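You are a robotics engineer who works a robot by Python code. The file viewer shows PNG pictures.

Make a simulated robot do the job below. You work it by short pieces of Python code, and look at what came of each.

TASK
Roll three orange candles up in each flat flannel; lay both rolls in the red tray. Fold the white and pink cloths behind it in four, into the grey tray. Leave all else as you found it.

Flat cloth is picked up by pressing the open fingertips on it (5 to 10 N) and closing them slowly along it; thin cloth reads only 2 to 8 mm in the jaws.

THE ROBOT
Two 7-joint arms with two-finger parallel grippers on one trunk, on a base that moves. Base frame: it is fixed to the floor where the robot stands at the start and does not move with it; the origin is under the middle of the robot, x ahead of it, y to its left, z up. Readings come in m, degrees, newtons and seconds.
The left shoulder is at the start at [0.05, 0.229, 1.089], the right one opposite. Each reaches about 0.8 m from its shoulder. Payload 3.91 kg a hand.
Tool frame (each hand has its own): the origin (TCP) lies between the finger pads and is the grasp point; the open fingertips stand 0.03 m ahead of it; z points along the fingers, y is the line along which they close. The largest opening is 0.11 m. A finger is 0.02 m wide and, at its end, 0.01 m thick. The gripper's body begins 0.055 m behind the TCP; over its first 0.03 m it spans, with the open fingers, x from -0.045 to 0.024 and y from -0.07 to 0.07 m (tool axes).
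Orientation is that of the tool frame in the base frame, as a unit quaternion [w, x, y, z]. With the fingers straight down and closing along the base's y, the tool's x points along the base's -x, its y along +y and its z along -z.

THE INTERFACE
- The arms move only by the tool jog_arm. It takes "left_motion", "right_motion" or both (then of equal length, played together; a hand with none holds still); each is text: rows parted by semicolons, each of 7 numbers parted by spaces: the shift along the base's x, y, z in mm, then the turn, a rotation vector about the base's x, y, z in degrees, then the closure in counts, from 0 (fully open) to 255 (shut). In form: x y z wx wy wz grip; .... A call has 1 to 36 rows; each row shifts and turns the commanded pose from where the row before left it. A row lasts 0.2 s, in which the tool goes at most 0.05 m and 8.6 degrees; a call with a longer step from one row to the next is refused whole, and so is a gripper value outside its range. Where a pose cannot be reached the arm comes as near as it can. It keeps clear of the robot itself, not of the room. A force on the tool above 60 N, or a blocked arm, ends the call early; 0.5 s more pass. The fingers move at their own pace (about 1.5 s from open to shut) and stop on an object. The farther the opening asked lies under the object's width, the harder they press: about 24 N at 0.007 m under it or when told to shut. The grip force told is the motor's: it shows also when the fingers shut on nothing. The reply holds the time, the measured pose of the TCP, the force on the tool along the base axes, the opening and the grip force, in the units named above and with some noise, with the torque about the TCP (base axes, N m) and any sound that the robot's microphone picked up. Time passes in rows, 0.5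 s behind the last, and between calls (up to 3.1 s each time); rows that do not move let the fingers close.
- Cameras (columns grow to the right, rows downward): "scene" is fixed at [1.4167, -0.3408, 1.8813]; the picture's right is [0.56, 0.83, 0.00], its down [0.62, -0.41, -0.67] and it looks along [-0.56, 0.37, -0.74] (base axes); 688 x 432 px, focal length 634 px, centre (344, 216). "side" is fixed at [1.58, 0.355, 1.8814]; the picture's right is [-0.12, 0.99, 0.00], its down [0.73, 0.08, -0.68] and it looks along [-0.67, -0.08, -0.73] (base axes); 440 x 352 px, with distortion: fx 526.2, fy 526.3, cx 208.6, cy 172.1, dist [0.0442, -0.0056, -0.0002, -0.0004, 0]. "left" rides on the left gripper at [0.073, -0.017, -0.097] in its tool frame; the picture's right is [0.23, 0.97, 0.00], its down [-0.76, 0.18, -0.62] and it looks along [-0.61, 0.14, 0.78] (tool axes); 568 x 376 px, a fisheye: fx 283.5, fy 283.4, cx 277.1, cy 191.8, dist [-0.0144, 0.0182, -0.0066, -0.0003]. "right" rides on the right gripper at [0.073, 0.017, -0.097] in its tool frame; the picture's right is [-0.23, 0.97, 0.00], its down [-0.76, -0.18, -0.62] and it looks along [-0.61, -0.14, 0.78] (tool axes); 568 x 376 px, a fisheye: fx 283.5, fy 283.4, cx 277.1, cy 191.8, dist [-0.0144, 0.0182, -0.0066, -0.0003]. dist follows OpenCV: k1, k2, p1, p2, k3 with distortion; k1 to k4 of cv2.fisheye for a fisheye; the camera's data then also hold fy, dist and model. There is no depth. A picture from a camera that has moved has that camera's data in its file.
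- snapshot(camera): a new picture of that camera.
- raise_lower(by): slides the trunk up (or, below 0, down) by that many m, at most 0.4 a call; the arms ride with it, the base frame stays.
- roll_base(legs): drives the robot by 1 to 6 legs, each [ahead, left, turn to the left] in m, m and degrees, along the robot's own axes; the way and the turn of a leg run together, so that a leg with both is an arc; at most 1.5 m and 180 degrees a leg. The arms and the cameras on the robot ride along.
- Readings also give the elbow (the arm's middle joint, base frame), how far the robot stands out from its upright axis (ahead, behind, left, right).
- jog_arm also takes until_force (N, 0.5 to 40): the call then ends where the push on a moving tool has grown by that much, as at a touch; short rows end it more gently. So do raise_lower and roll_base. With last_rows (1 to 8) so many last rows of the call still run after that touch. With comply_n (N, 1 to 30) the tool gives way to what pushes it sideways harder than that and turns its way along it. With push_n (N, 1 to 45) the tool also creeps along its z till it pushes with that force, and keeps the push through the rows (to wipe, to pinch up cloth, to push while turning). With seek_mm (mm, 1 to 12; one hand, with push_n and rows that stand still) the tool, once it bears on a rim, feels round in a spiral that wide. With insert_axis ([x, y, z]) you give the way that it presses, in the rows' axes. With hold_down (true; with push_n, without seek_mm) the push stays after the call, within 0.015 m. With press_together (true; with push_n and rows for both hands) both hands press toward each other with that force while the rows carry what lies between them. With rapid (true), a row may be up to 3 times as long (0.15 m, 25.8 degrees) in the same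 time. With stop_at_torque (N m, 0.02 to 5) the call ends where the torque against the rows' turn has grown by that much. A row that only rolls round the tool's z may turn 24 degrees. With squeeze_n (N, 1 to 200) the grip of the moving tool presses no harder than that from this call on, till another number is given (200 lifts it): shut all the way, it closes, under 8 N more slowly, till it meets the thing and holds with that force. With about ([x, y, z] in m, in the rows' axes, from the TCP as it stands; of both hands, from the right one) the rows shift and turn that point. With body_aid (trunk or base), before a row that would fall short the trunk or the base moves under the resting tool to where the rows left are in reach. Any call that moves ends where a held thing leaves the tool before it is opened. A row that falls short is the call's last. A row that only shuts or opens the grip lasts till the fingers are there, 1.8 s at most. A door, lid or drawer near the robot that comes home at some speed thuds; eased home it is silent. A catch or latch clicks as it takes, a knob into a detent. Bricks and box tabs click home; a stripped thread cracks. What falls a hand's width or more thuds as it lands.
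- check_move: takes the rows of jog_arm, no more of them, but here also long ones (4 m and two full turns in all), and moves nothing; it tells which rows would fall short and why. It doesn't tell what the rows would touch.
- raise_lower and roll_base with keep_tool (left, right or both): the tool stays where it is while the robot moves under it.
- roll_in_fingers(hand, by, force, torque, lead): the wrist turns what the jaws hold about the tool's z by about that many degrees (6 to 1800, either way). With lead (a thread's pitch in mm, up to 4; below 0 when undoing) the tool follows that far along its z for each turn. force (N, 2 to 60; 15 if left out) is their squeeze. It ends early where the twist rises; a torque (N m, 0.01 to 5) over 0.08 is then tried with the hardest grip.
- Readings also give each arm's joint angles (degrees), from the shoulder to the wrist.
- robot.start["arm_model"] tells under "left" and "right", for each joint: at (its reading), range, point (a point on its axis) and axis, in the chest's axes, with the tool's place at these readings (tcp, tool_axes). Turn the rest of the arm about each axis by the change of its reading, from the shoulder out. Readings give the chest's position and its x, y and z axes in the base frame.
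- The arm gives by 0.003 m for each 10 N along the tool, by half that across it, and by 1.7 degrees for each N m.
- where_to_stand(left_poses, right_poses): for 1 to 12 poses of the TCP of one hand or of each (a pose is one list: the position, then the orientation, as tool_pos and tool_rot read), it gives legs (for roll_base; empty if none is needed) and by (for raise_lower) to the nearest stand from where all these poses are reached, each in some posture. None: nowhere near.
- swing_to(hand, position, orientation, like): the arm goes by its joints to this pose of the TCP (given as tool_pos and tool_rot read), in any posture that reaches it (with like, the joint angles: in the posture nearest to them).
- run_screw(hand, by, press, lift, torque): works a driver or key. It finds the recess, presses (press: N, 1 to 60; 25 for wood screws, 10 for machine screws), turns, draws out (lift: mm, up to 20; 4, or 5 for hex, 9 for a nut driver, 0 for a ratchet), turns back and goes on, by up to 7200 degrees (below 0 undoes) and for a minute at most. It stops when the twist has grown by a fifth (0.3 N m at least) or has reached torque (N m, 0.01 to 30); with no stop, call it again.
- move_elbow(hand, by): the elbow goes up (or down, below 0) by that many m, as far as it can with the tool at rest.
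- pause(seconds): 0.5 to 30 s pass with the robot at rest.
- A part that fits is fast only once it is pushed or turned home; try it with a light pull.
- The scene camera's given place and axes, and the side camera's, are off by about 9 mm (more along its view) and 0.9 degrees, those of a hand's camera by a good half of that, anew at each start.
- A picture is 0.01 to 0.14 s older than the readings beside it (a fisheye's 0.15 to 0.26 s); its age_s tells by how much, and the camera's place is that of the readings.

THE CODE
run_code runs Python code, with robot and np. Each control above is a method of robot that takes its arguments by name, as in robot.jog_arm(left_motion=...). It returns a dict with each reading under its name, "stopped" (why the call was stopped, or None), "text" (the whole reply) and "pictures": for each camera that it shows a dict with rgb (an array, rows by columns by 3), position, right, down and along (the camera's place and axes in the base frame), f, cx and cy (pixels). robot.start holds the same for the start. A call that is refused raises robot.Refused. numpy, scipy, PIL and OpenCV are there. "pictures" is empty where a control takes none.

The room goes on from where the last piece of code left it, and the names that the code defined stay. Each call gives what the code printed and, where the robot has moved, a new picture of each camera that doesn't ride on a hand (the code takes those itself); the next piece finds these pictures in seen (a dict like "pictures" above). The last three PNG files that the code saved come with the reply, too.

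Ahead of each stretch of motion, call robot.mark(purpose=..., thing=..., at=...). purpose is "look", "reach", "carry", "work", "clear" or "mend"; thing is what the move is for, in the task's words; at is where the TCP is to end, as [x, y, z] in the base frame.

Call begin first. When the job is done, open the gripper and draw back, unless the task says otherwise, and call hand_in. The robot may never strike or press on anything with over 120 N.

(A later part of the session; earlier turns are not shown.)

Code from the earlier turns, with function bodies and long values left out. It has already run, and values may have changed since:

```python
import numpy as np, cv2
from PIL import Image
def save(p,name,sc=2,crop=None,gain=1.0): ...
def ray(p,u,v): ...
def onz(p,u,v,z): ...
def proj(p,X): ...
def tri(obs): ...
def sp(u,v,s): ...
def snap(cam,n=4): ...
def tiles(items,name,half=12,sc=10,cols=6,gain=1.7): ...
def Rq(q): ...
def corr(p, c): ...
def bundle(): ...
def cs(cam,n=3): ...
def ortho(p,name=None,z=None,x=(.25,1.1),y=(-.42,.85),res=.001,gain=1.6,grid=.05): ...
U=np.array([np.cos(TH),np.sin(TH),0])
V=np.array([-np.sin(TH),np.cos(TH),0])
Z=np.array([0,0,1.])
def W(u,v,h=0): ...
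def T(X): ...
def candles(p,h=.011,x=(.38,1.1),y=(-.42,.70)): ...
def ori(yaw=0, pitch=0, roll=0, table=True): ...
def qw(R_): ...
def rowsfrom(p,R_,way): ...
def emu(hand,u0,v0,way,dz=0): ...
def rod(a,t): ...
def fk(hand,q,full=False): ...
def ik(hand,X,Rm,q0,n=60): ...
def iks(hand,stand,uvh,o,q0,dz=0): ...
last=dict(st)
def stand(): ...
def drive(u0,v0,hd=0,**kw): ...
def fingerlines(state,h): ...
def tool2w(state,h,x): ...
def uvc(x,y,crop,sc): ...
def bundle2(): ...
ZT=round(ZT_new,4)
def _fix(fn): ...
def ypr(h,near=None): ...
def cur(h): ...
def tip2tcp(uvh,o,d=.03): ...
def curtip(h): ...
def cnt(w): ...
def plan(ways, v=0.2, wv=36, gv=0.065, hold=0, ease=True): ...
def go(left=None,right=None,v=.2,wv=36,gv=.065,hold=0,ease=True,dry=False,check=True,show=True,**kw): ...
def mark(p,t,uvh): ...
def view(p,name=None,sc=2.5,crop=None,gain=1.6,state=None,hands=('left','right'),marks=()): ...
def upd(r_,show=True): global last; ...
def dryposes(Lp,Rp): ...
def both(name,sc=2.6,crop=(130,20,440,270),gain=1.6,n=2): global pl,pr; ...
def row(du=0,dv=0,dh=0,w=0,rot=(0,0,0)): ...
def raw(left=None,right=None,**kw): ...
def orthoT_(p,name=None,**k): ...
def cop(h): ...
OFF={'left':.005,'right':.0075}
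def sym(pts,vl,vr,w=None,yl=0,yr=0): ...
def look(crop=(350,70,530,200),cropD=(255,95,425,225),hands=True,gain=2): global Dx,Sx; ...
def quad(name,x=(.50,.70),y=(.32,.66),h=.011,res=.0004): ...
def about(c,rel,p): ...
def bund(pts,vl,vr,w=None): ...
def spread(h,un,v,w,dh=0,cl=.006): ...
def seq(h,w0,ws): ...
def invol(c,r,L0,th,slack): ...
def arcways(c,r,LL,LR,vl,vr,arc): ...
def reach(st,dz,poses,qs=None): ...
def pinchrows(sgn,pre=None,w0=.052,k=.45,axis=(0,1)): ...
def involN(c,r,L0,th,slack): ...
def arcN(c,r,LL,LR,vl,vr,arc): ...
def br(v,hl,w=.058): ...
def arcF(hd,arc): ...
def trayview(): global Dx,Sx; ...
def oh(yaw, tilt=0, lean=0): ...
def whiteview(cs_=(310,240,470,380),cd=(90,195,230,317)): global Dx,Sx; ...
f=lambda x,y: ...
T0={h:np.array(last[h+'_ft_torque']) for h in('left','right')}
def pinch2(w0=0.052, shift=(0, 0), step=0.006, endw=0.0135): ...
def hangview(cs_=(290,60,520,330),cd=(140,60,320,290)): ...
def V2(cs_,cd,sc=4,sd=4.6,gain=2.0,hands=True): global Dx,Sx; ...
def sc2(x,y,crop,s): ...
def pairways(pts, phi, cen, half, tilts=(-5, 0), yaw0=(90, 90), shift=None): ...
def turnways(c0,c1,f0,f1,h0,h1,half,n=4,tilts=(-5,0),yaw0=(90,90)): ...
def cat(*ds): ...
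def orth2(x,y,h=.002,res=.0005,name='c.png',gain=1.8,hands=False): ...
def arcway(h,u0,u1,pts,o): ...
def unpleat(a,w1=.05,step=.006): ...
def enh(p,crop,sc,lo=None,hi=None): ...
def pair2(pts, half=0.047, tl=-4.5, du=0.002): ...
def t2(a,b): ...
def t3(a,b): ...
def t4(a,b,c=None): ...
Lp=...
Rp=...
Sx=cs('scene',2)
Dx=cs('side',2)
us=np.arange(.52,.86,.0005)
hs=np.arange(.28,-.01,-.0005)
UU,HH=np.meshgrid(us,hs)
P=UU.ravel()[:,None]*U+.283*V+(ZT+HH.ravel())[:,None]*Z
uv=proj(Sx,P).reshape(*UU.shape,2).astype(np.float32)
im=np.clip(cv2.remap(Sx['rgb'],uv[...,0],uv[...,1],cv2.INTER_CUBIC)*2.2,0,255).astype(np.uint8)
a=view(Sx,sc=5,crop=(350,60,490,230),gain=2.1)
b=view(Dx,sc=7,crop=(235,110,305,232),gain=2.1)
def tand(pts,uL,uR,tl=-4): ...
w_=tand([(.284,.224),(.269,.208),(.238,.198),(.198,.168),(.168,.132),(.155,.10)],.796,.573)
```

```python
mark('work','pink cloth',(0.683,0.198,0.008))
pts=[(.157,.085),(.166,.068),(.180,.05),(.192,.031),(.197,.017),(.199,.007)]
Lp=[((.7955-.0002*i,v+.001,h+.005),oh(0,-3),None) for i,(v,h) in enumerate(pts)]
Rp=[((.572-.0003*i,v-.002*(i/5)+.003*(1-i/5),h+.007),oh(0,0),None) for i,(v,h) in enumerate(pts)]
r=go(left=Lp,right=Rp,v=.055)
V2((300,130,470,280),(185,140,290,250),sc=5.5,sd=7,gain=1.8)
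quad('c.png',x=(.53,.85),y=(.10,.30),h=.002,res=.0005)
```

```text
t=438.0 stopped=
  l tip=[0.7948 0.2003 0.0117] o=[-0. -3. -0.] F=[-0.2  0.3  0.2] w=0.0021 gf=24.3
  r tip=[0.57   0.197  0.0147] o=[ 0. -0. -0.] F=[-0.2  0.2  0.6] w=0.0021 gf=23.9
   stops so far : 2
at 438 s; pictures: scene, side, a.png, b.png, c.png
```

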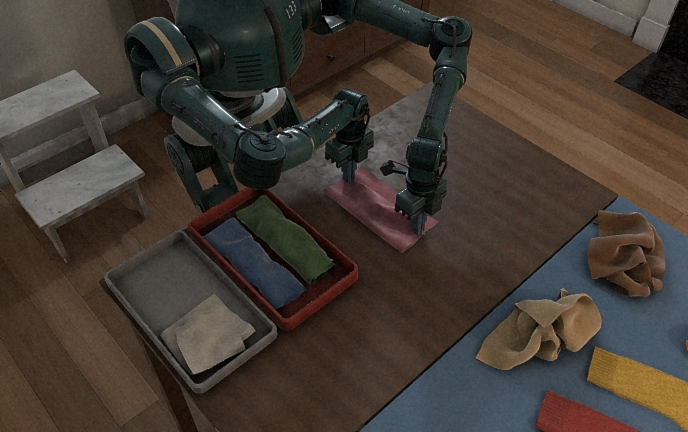

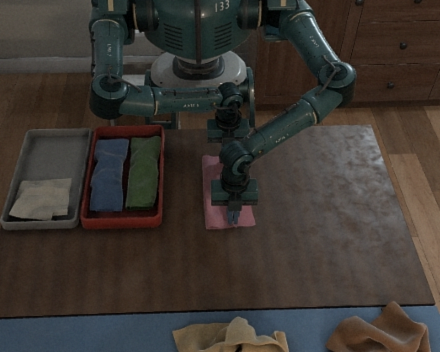

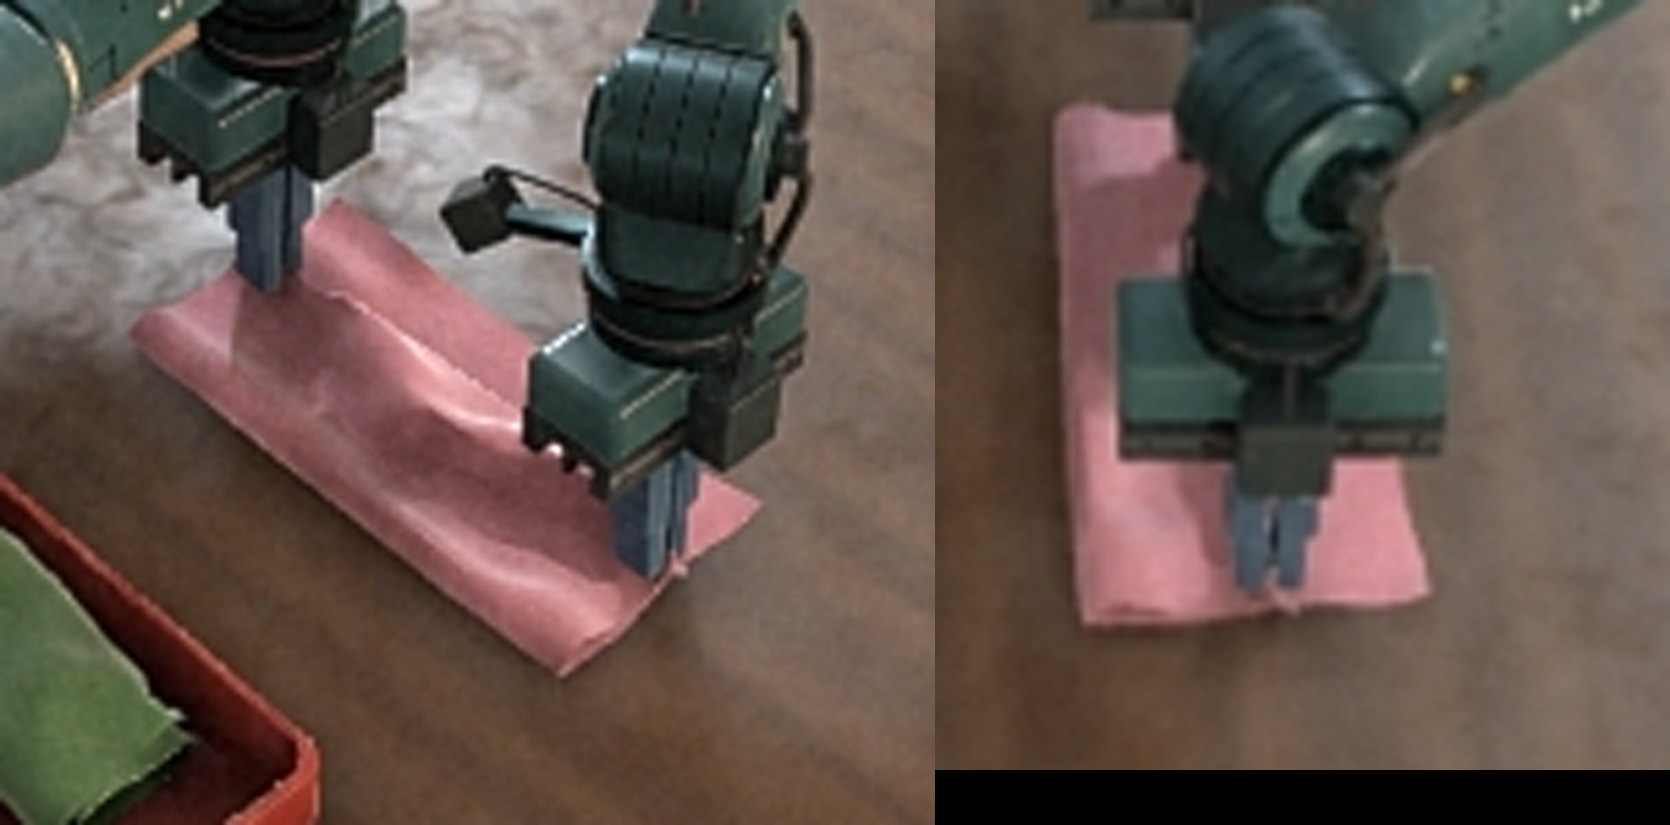

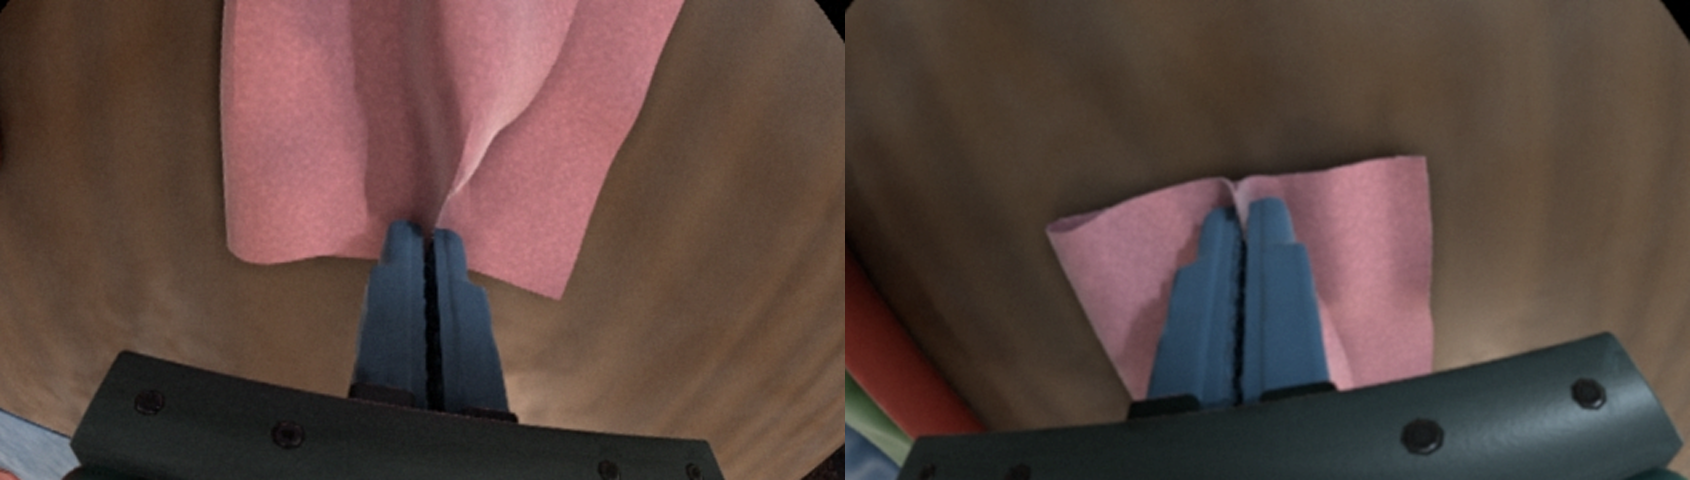

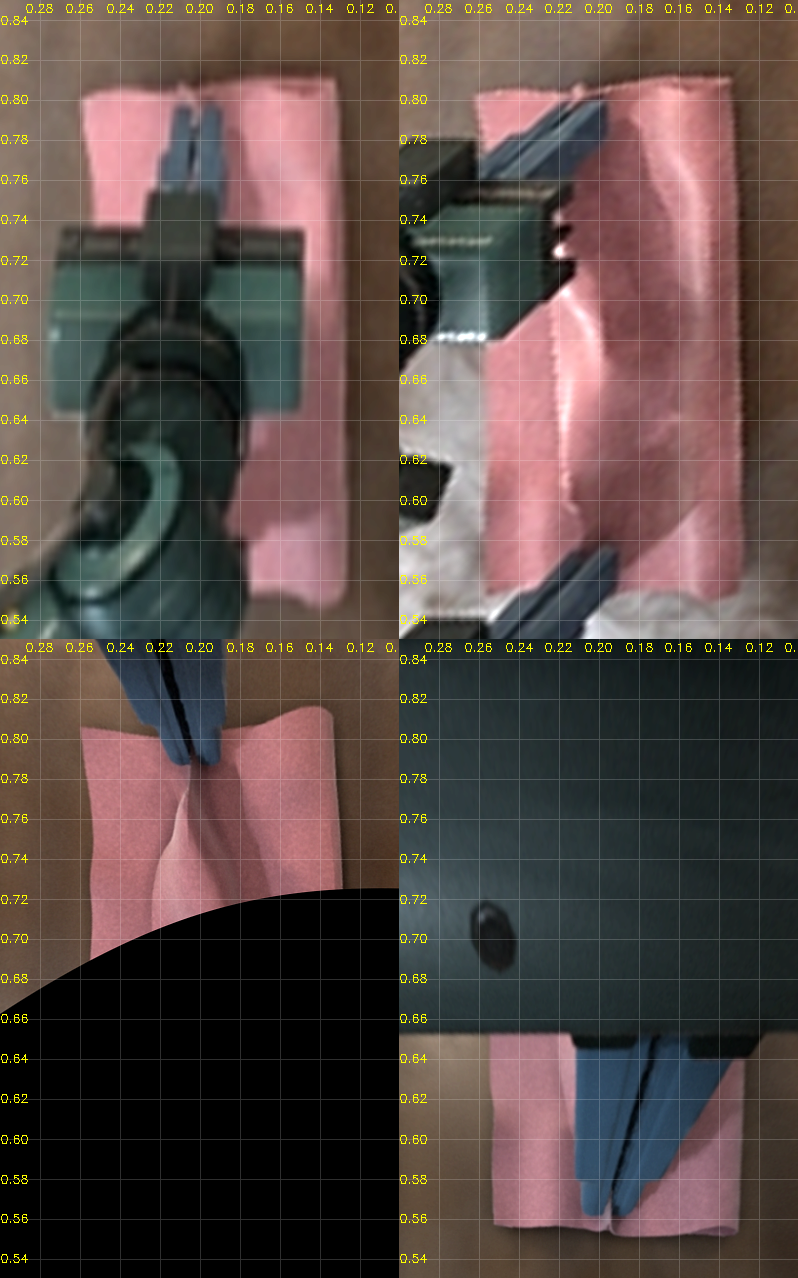

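```python
mark('work','pink cloth',(0.683,0.221,0.006))
for h in('left','right'): T0[h]=np.array(last[h+'_ft_torque'])
r=raw(left=[row(dh=-.003,rot=(.25,0,0)),row(dh=-.002,rot=(.25,0,0)),row(),row(),row()],right=[row(dh=-.0035,rot=(.4,0,0)),row(dh=-.0025,rot=(.4,0,0)),row(),row(),row()],push_n=6)
rows=unpleat((0,1),.0256)
r=raw(left=rows,right=rows,push_n=6)
print(cop('left'),cop('right'),ypr('left'),ypr('right'))
both('b.png',sc=2.6,n=4,crop=(110,20,440,270))
```

```text
t=439.3 stopped=
  l tip=[0.7949 0.2005 0.0054] o=[-0. -3.  1.] F=[-1.2  1.2  6.1] w=0.0021 gf=24.1
  r tip=[0.5698 0.1978 0.0077] o=[ 0. -0.  0.] F=[-1.6 -0.9  6.5] w=0.0021 gf=24.1
   left_mean force : [-1.61, 0.9, 8.03]
   right_mean force : [-0.77, -0.51, 5.02]
   stops so far : 2
t=440.6 stopped=
  l tip=[0.7955 0.2112 0.0053] o=[-0. -3.  0.] F=[ 0.4 -0.8  5.2] w=0.0253 gf=0.0
  r tip=[0.5701 0.2089 0.0076] o=[-0. -0.  1.] F=[-0.1 -1.3  6. ] w=0.0258 gf=0.0
   stops so far : 2
(array([-0.018 , -0.0005]), array([-0.03,  0.08, -0.01])) (array([-0.0002, -0.0052]), array([-0.07,  0.01,  0.01])) [-0.06251471 -2.89938094  0.36525741] [-0.05403618 -0.15560275  0.56348837]
at 441 s; pictures: scene, side, b.png
```

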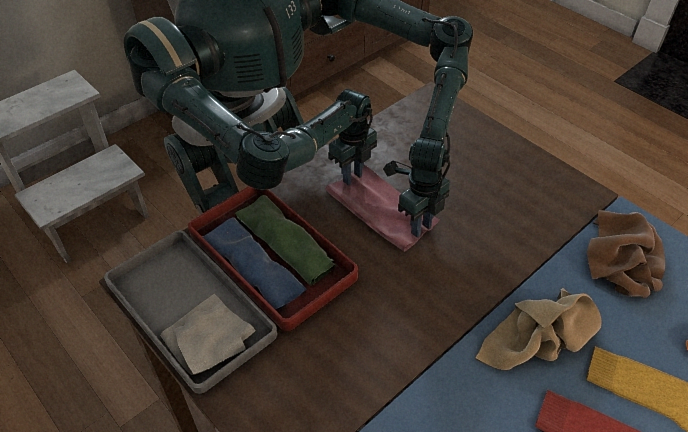

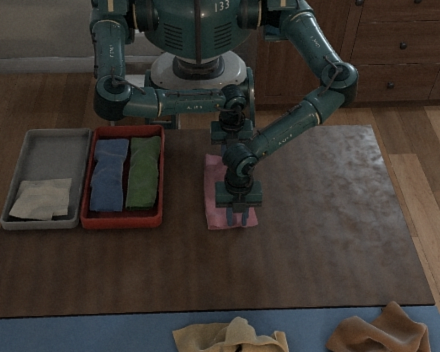

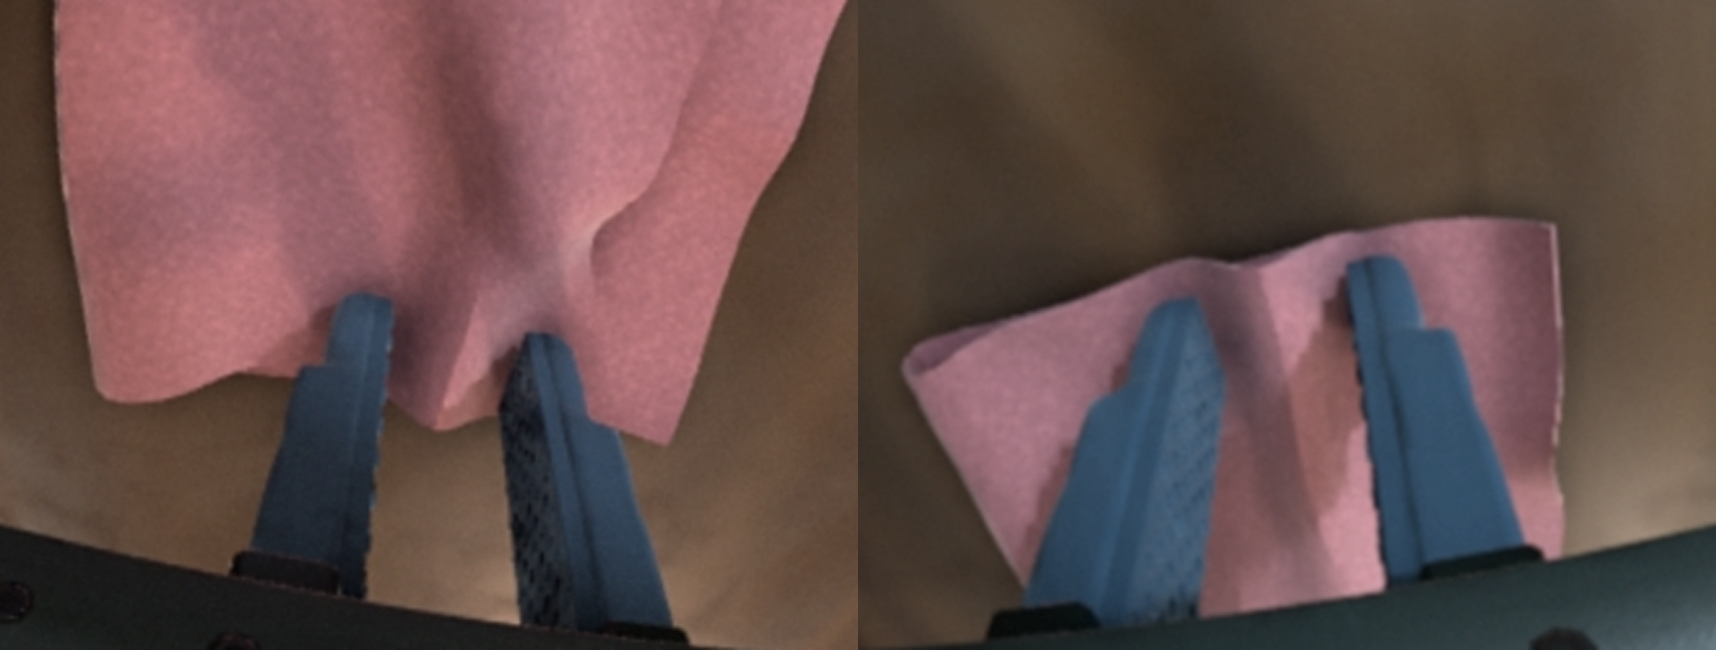

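```python
rows=[row(dv=.003,w=.0315),row(dv=.003,w=.0375),row(dv=.003,w=.0435),row(dv=.002,w=.0475)]
r=raw(left=rows,right=rows,push_n=6)
print(cop('left'),cop('right'))
V2((300,130,470,280),(185,140,290,250),sc=5.5,sd=7,gain=1.8,hands=False)
both('b.png',sc=2.6,n=4,crop=(110,20,440,270))
quad('c.png',x=(.53,.85),y=(.10,.30),h=.002,res=.0005)
```

```text
t=442.0 stopped=
  l tip=[0.796  0.2224 0.0056] o=[ 0. -3.  0.] F=[-0.1 -1.2  6.9] w=0.0463 gf=0.0
  r tip=[0.57   0.22   0.0076] o=[-0. -0.  0.] F=[-0.1 -1.3  6. ] w=0.0469 gf=0.0
   stops so far : 2
(array([-0.0044,  0.0074]), array([0.02, 0.04, 0.  ])) (array([ 0.0045, -0.0075]), array([-0.08, -0.02,  0.02]))
at 442 s; pictures: scene, side, a.png, b.png, c.png
```

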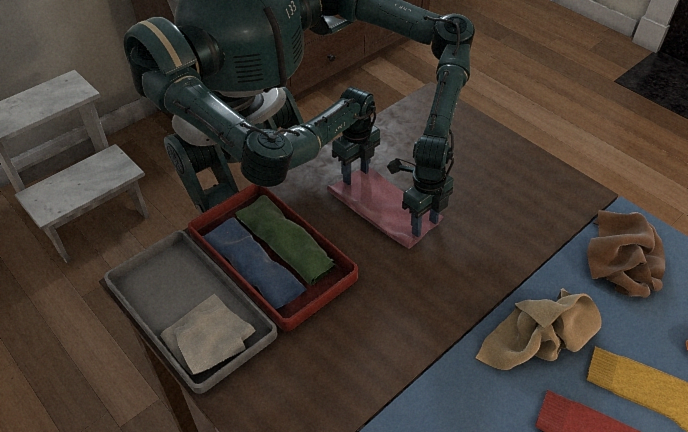

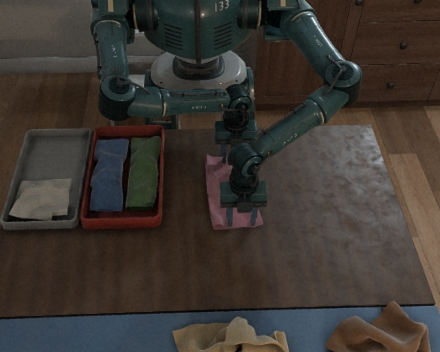

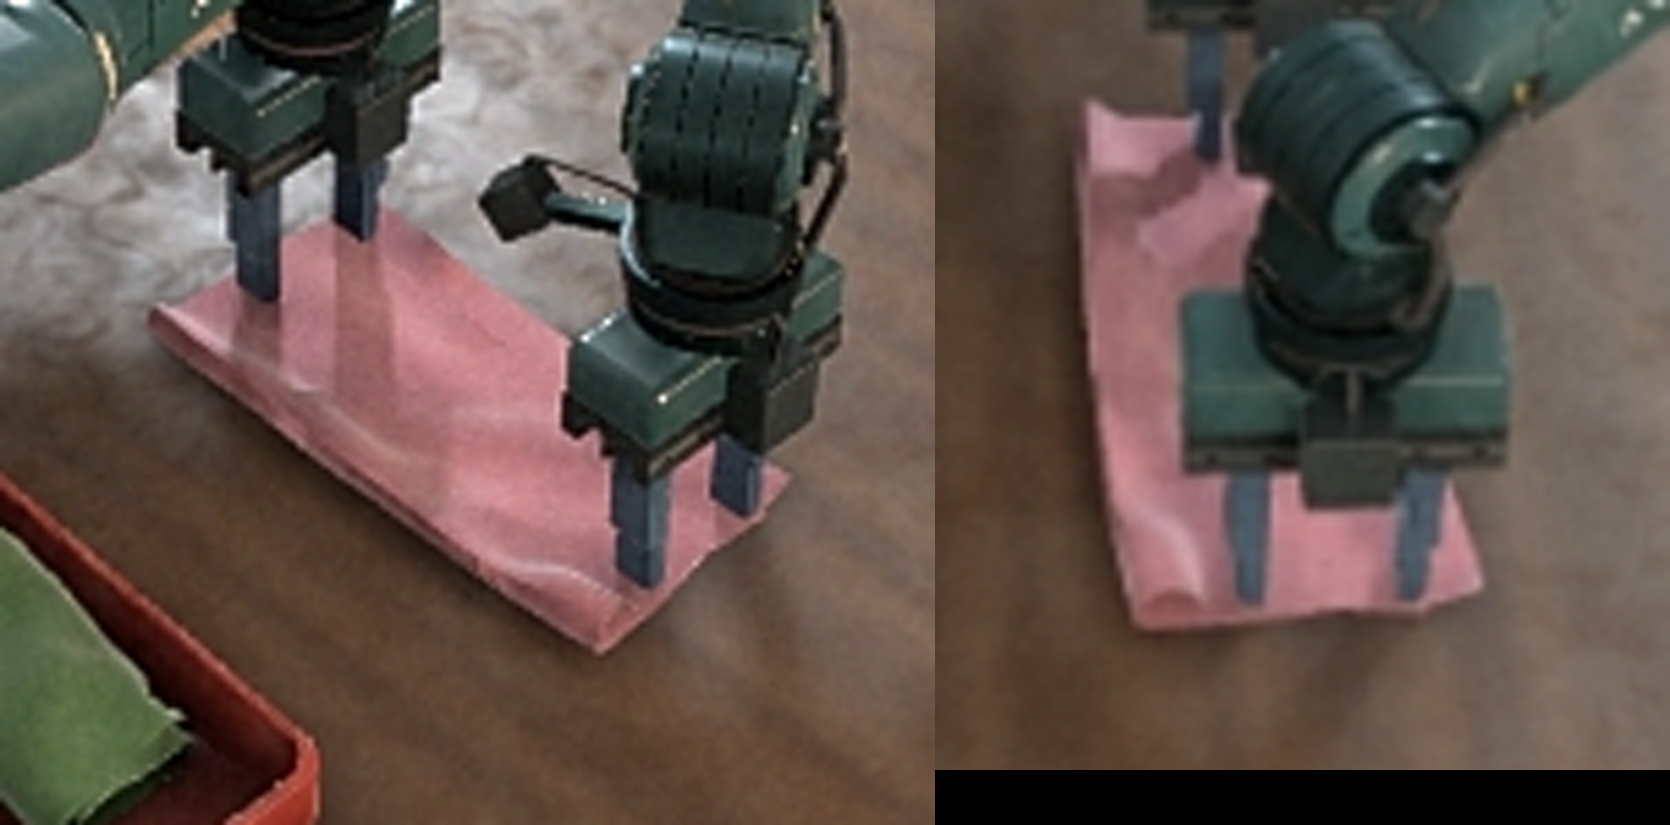

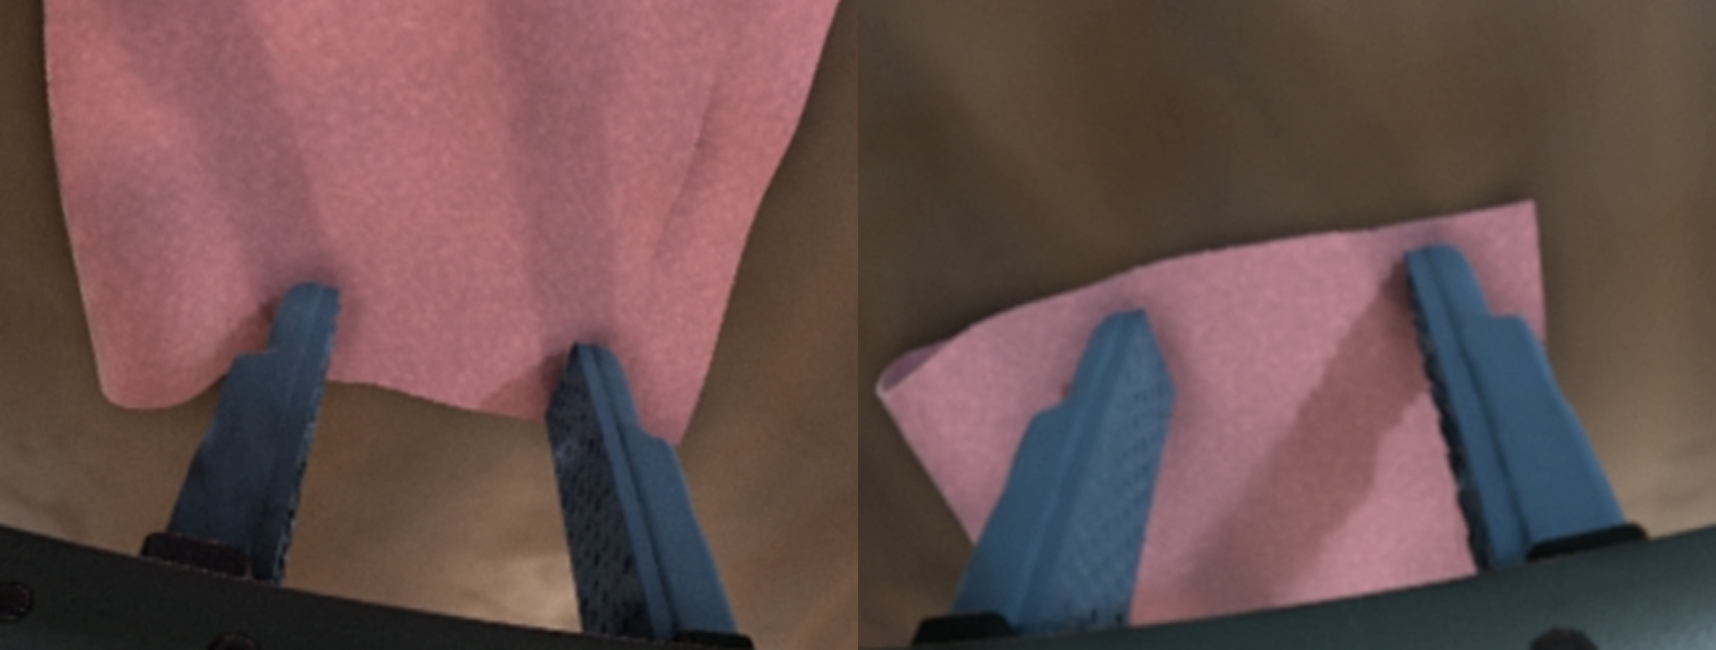

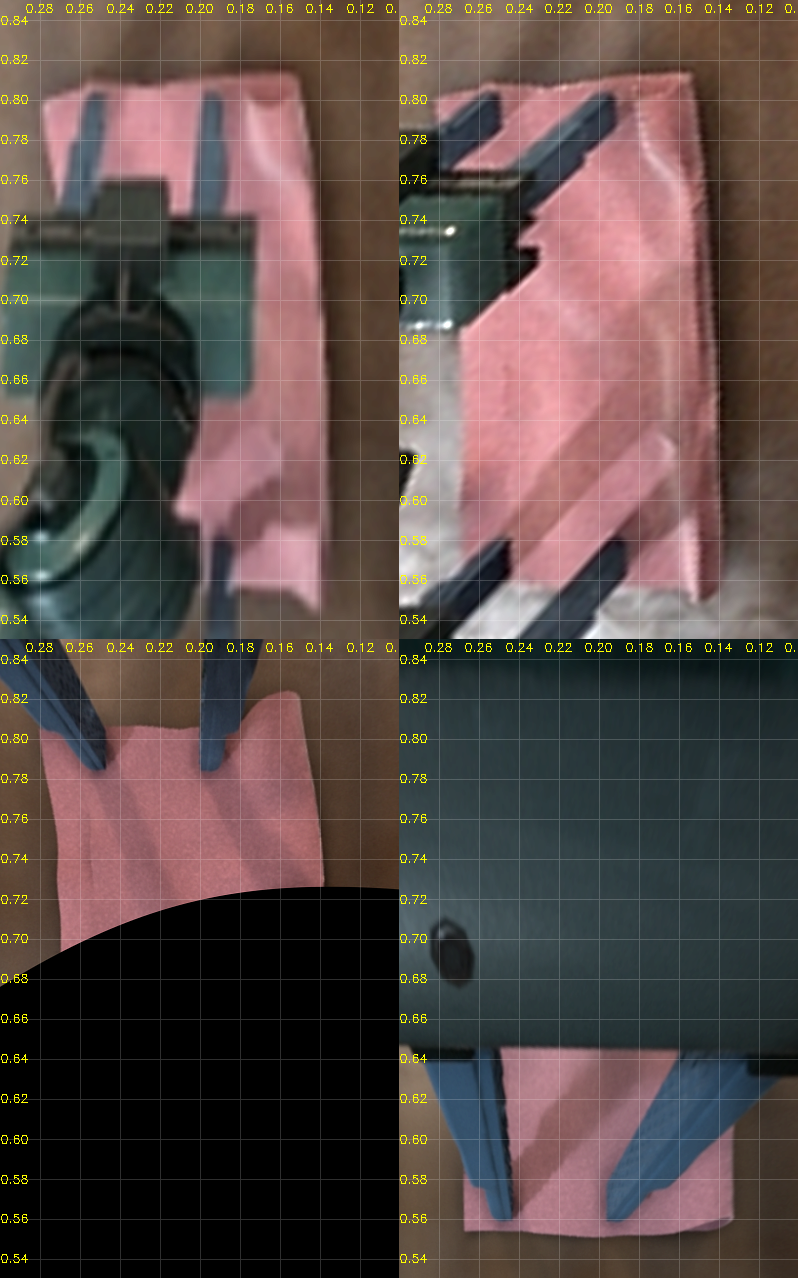

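```python
mark('reach','pink cloth',(0.585,0.196,0.006))
Lp=[((.796,.2225,.025),oh(0,-3),.047),((.775,.24,.06),oh(-12,-3),None),((.725,.265,.075),oh(-42,-3),None),((.645,.27,.068),oh(-77,-4),None),((.585,.249,.035),oh(-90,-4),.047)]
Rp=[((.57,.22,.027),oh(0,0),.047),((.571,.195,.052),oh(18,0),None),((.575,.16,.062),oh(48,-1),None),((.58,.144,.058),oh(78,-3),None),((.585,.146,.037),oh(90,-4),.047)]
r=go(left=Lp,right=Rp,v=.16,wv=38,hold=1)
V2((300,130,470,280),(185,140,290,250),sc=5.5,sd=7,gain=1.8)
quad('c.png',x=(.52,.69),y=(.10,.30),h=.002,res=.0003)
```

```text
t=446.0 stopped=
  l tip=[0.5839 0.25   0.0313] o=[-90.  -0.  -4.] F=[0.1 0.8 0. ] w=0.0472 gf=0.0
  r tip=[0.5852 0.1466 0.0349] o=[90.  0.  4.] F=[-0.4  0.2  0.8] w=0.0470 gf=0.1
   stops so far : 2
at 446 s; pictures: scene, side, a.png, b.png, c.png
```

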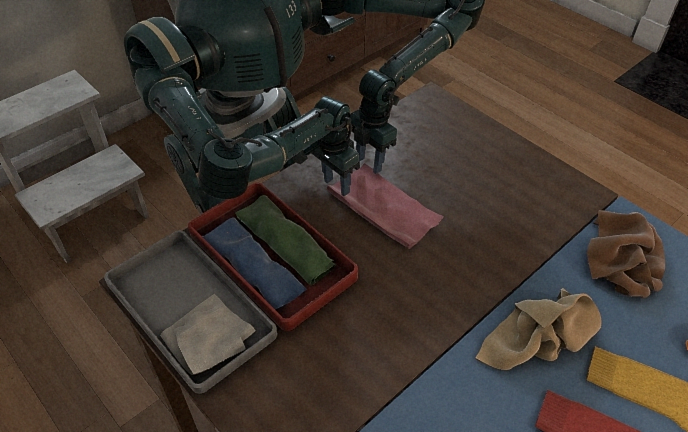

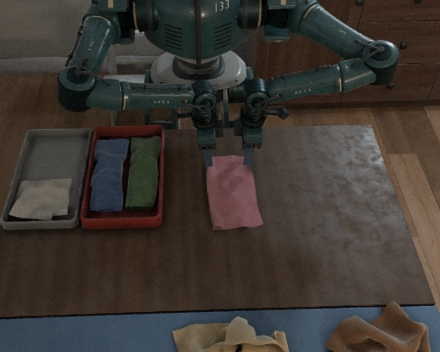

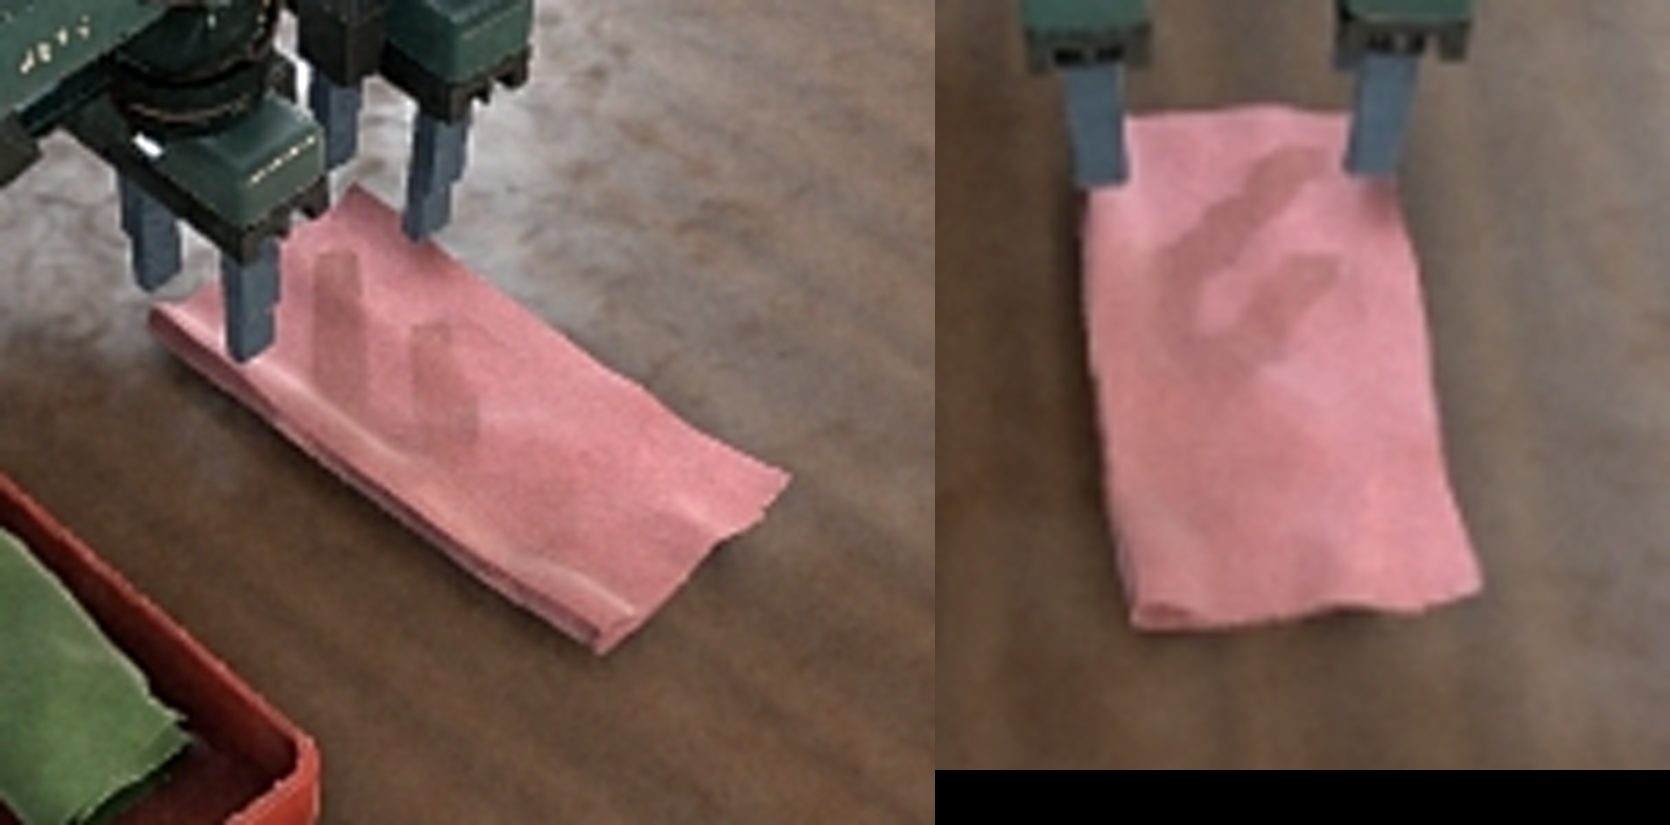

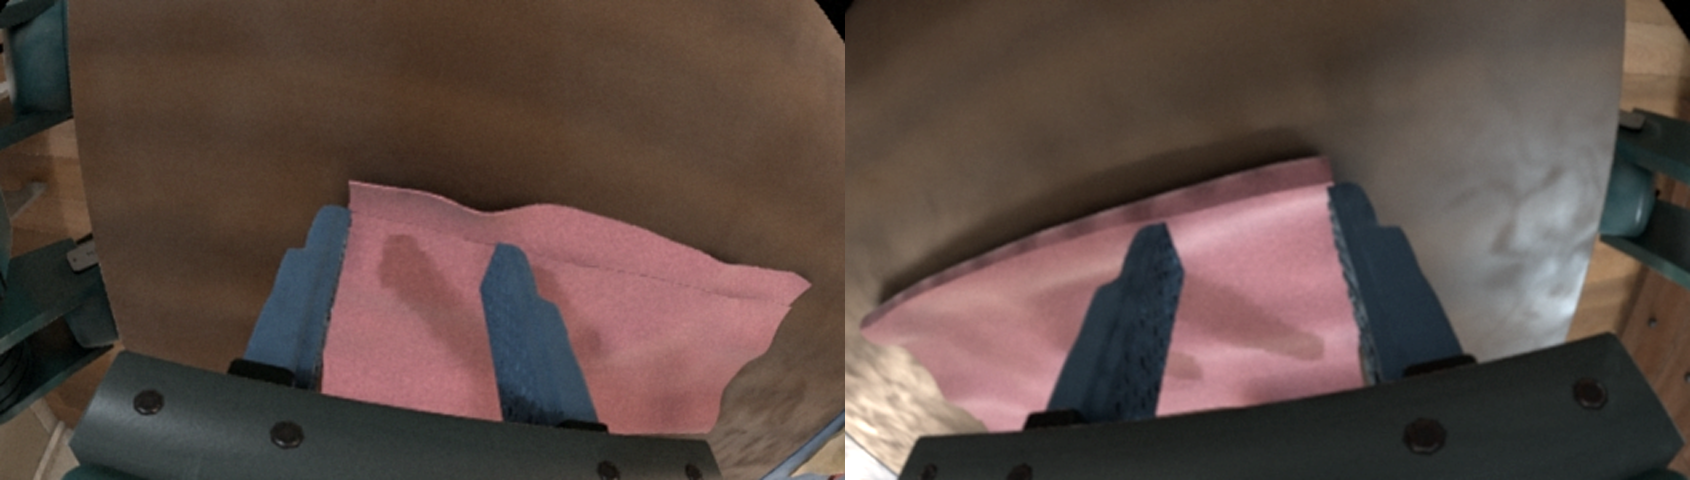

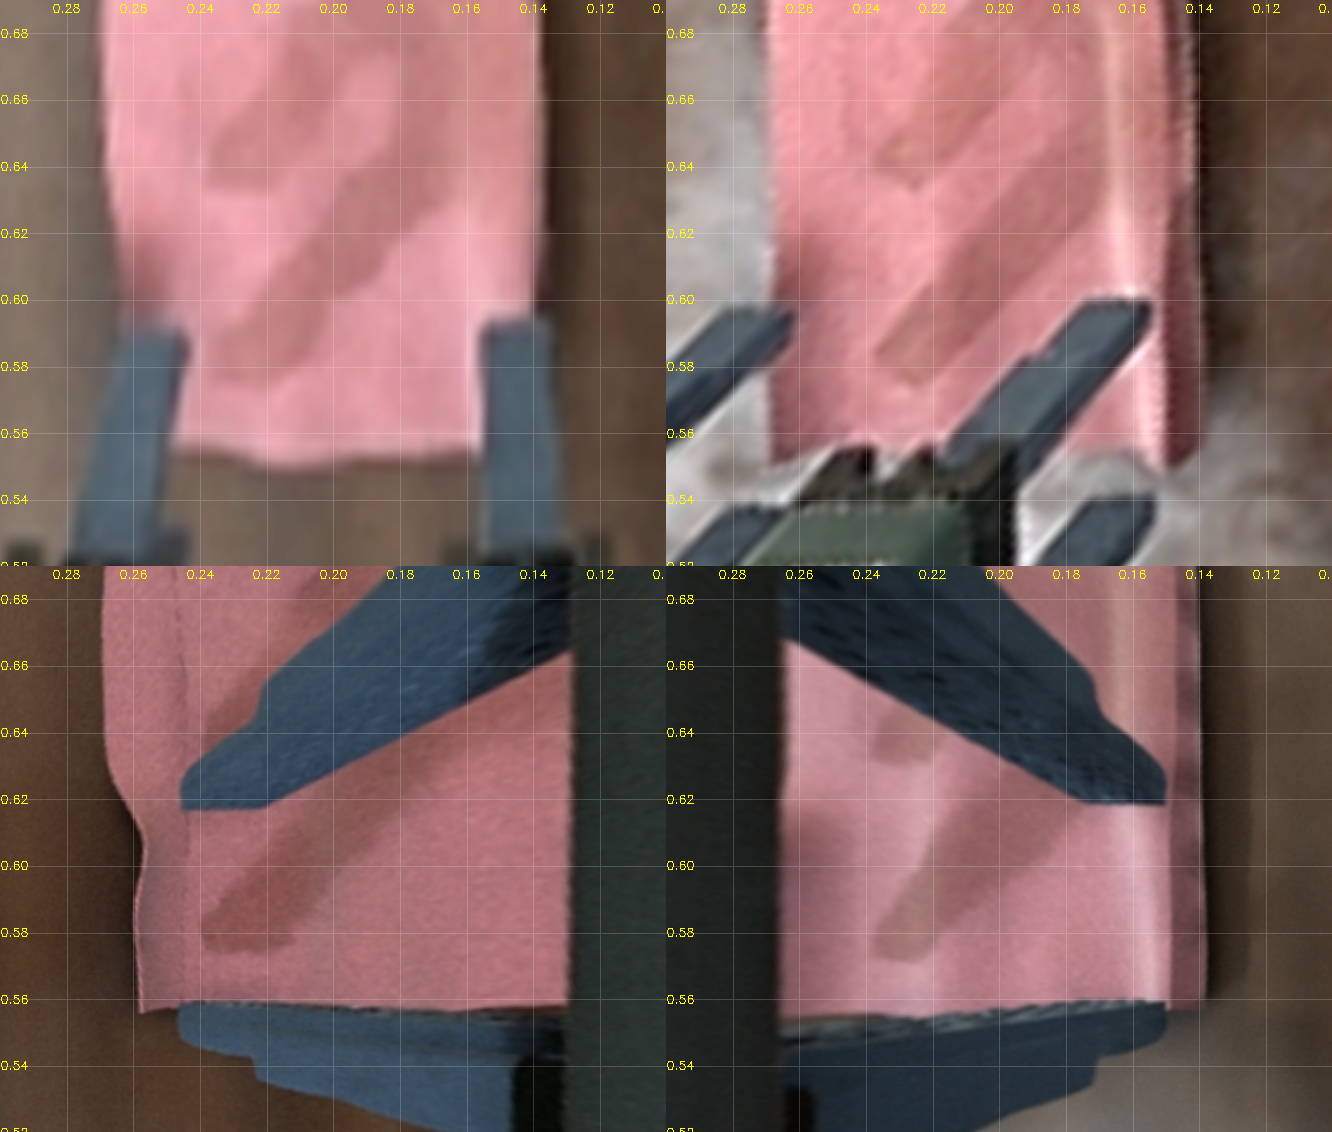

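```python
for h in('left','right'): T0[h]=np.array(last[h+'_ft_torque'])
Lp=[((.5885,.240,.02),(-90,-.5,-4.5),None),((.5885,.2385,.0105),(-90,-.5,-4.5),None)]
Rp=[((.5885,.1475,.022),(90,1.,4.5),None),((.5885,.1475,.0115),(90,1.,4.5),None)]
r=go(left=Lp,right=Rp,v=.06)
r=raw(left=[row(dh=-.001,w=.047)]*1+[row(w=.047)]*4,right=[row(dh=-.001,w=.047)]*1+[row(w=.047)]*4,push_n=8)
print(cop('left'),cop('right'),ypr('left'),ypr('right'))
both('b.png',sc=2.4,n=4)
```

```text
t=447.3 stopped=
  l tip=[0.5886 0.2386 0.0107] o=[-90.  -0.  -4.] F=[-0.3  0.6  0. ] w=0.0472 gf=0.1
  r tip=[0.5887 0.1473 0.0121] o=[90.  1.  5.] F=[-0.3  0.1  0.6] w=0.0470 gf=0.0
   stops so far : 2
t=448.4 stopped=
  l tip=[0.5891 0.2386 0.0058] o=[-90.  -0.  -4.] F=[-0.3  1.9  8.9] w=0.0472 gf=0.0
  r tip=[0.5886 0.1476 0.0078] o=[90.  1.  4.] F=[ 0.  -0.8  8.4] w=0.0470 gf=0.0
   left_mean force : [-0.34, 1.75, 6.93]
   right_mean force : [0.17, -0.64, 6.96]
   stops so far : 2
(array([-0.0105,  0.0064]), array([ 0.11,  0.09, -0.01])) (array([-0.0048, -0.0084]), array([-0.09,  0.04,  0.02])) [-89.99620225  -0.09731196  -4.31531981] [89.94518493  0.81690339  4.44571866]
at 448 s; pictures: scene, side, b.png
```

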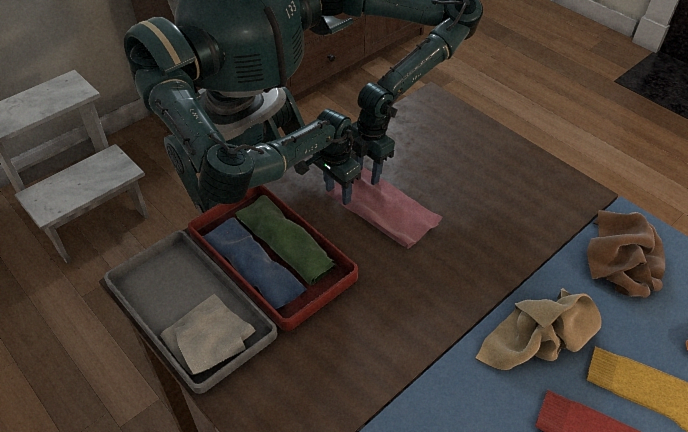

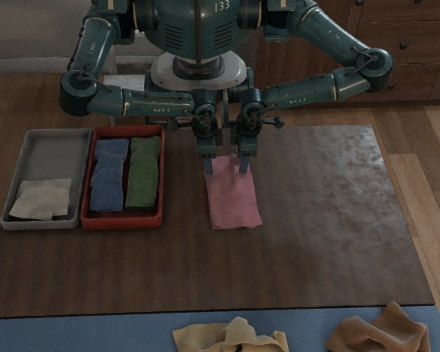

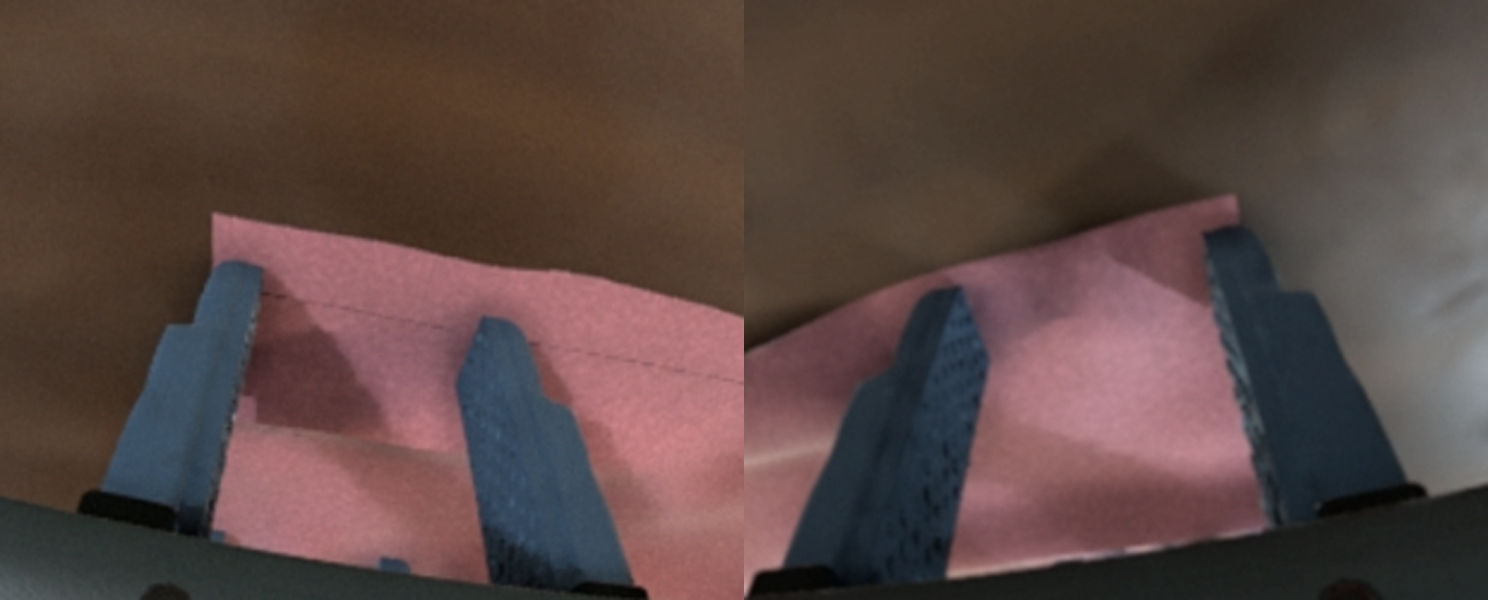

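```python
mark('work','pink cloth',(0.607,0.193,0.006))
rows=pinch2(.047,shift=(.42,0))
r=raw(left=rows,right=rows,push_n=8)
up=[row(dh=.001),row(dh=.001),row(dh=.0007),row(dh=.0003)]
if min(last['left_gripper_force'],last['right_gripper_force'])<15: r=raw(left=up,right=up)
V2((300,130,470,280),(185,140,290,250),sc=5.5,sd=7,gain=1.8,hands=False)
both('b.png',sc=2.6,n=4)
```

```text
t=450.4 stopped=
  l tip=[0.6073 0.2375 0.0057] o=[-90.  -0.  -5.] F=[-2.  -1.   6.9] w=0.0021 gf=24.2
  r tip=[0.6065 0.1488 0.008 ] o=[90.  1.  5.] F=[-2.6  1.4  8.4] w=0.0069 gf=2.7
   left_mean force : [-1.96, -0.94, 6.92]
   right_mean force : [-2.45, 1.24, 7.65]
   stops so far : 2
t=451.3 stopped=
  l tip=[0.608  0.2376 0.0059] o=[-90.  -0.  -5.] F=[-0.8 -0.2  1.9] w=0.0021 gf=24.0
  r tip=[0.6072 0.1483 0.008 ] o=[90.  1.  5.] F=[-0.5  0.8  2.2] w=0.0020 gf=21.4
   stops so far : 2
at 451 s; pictures: scene, side, a.png, b.png
```

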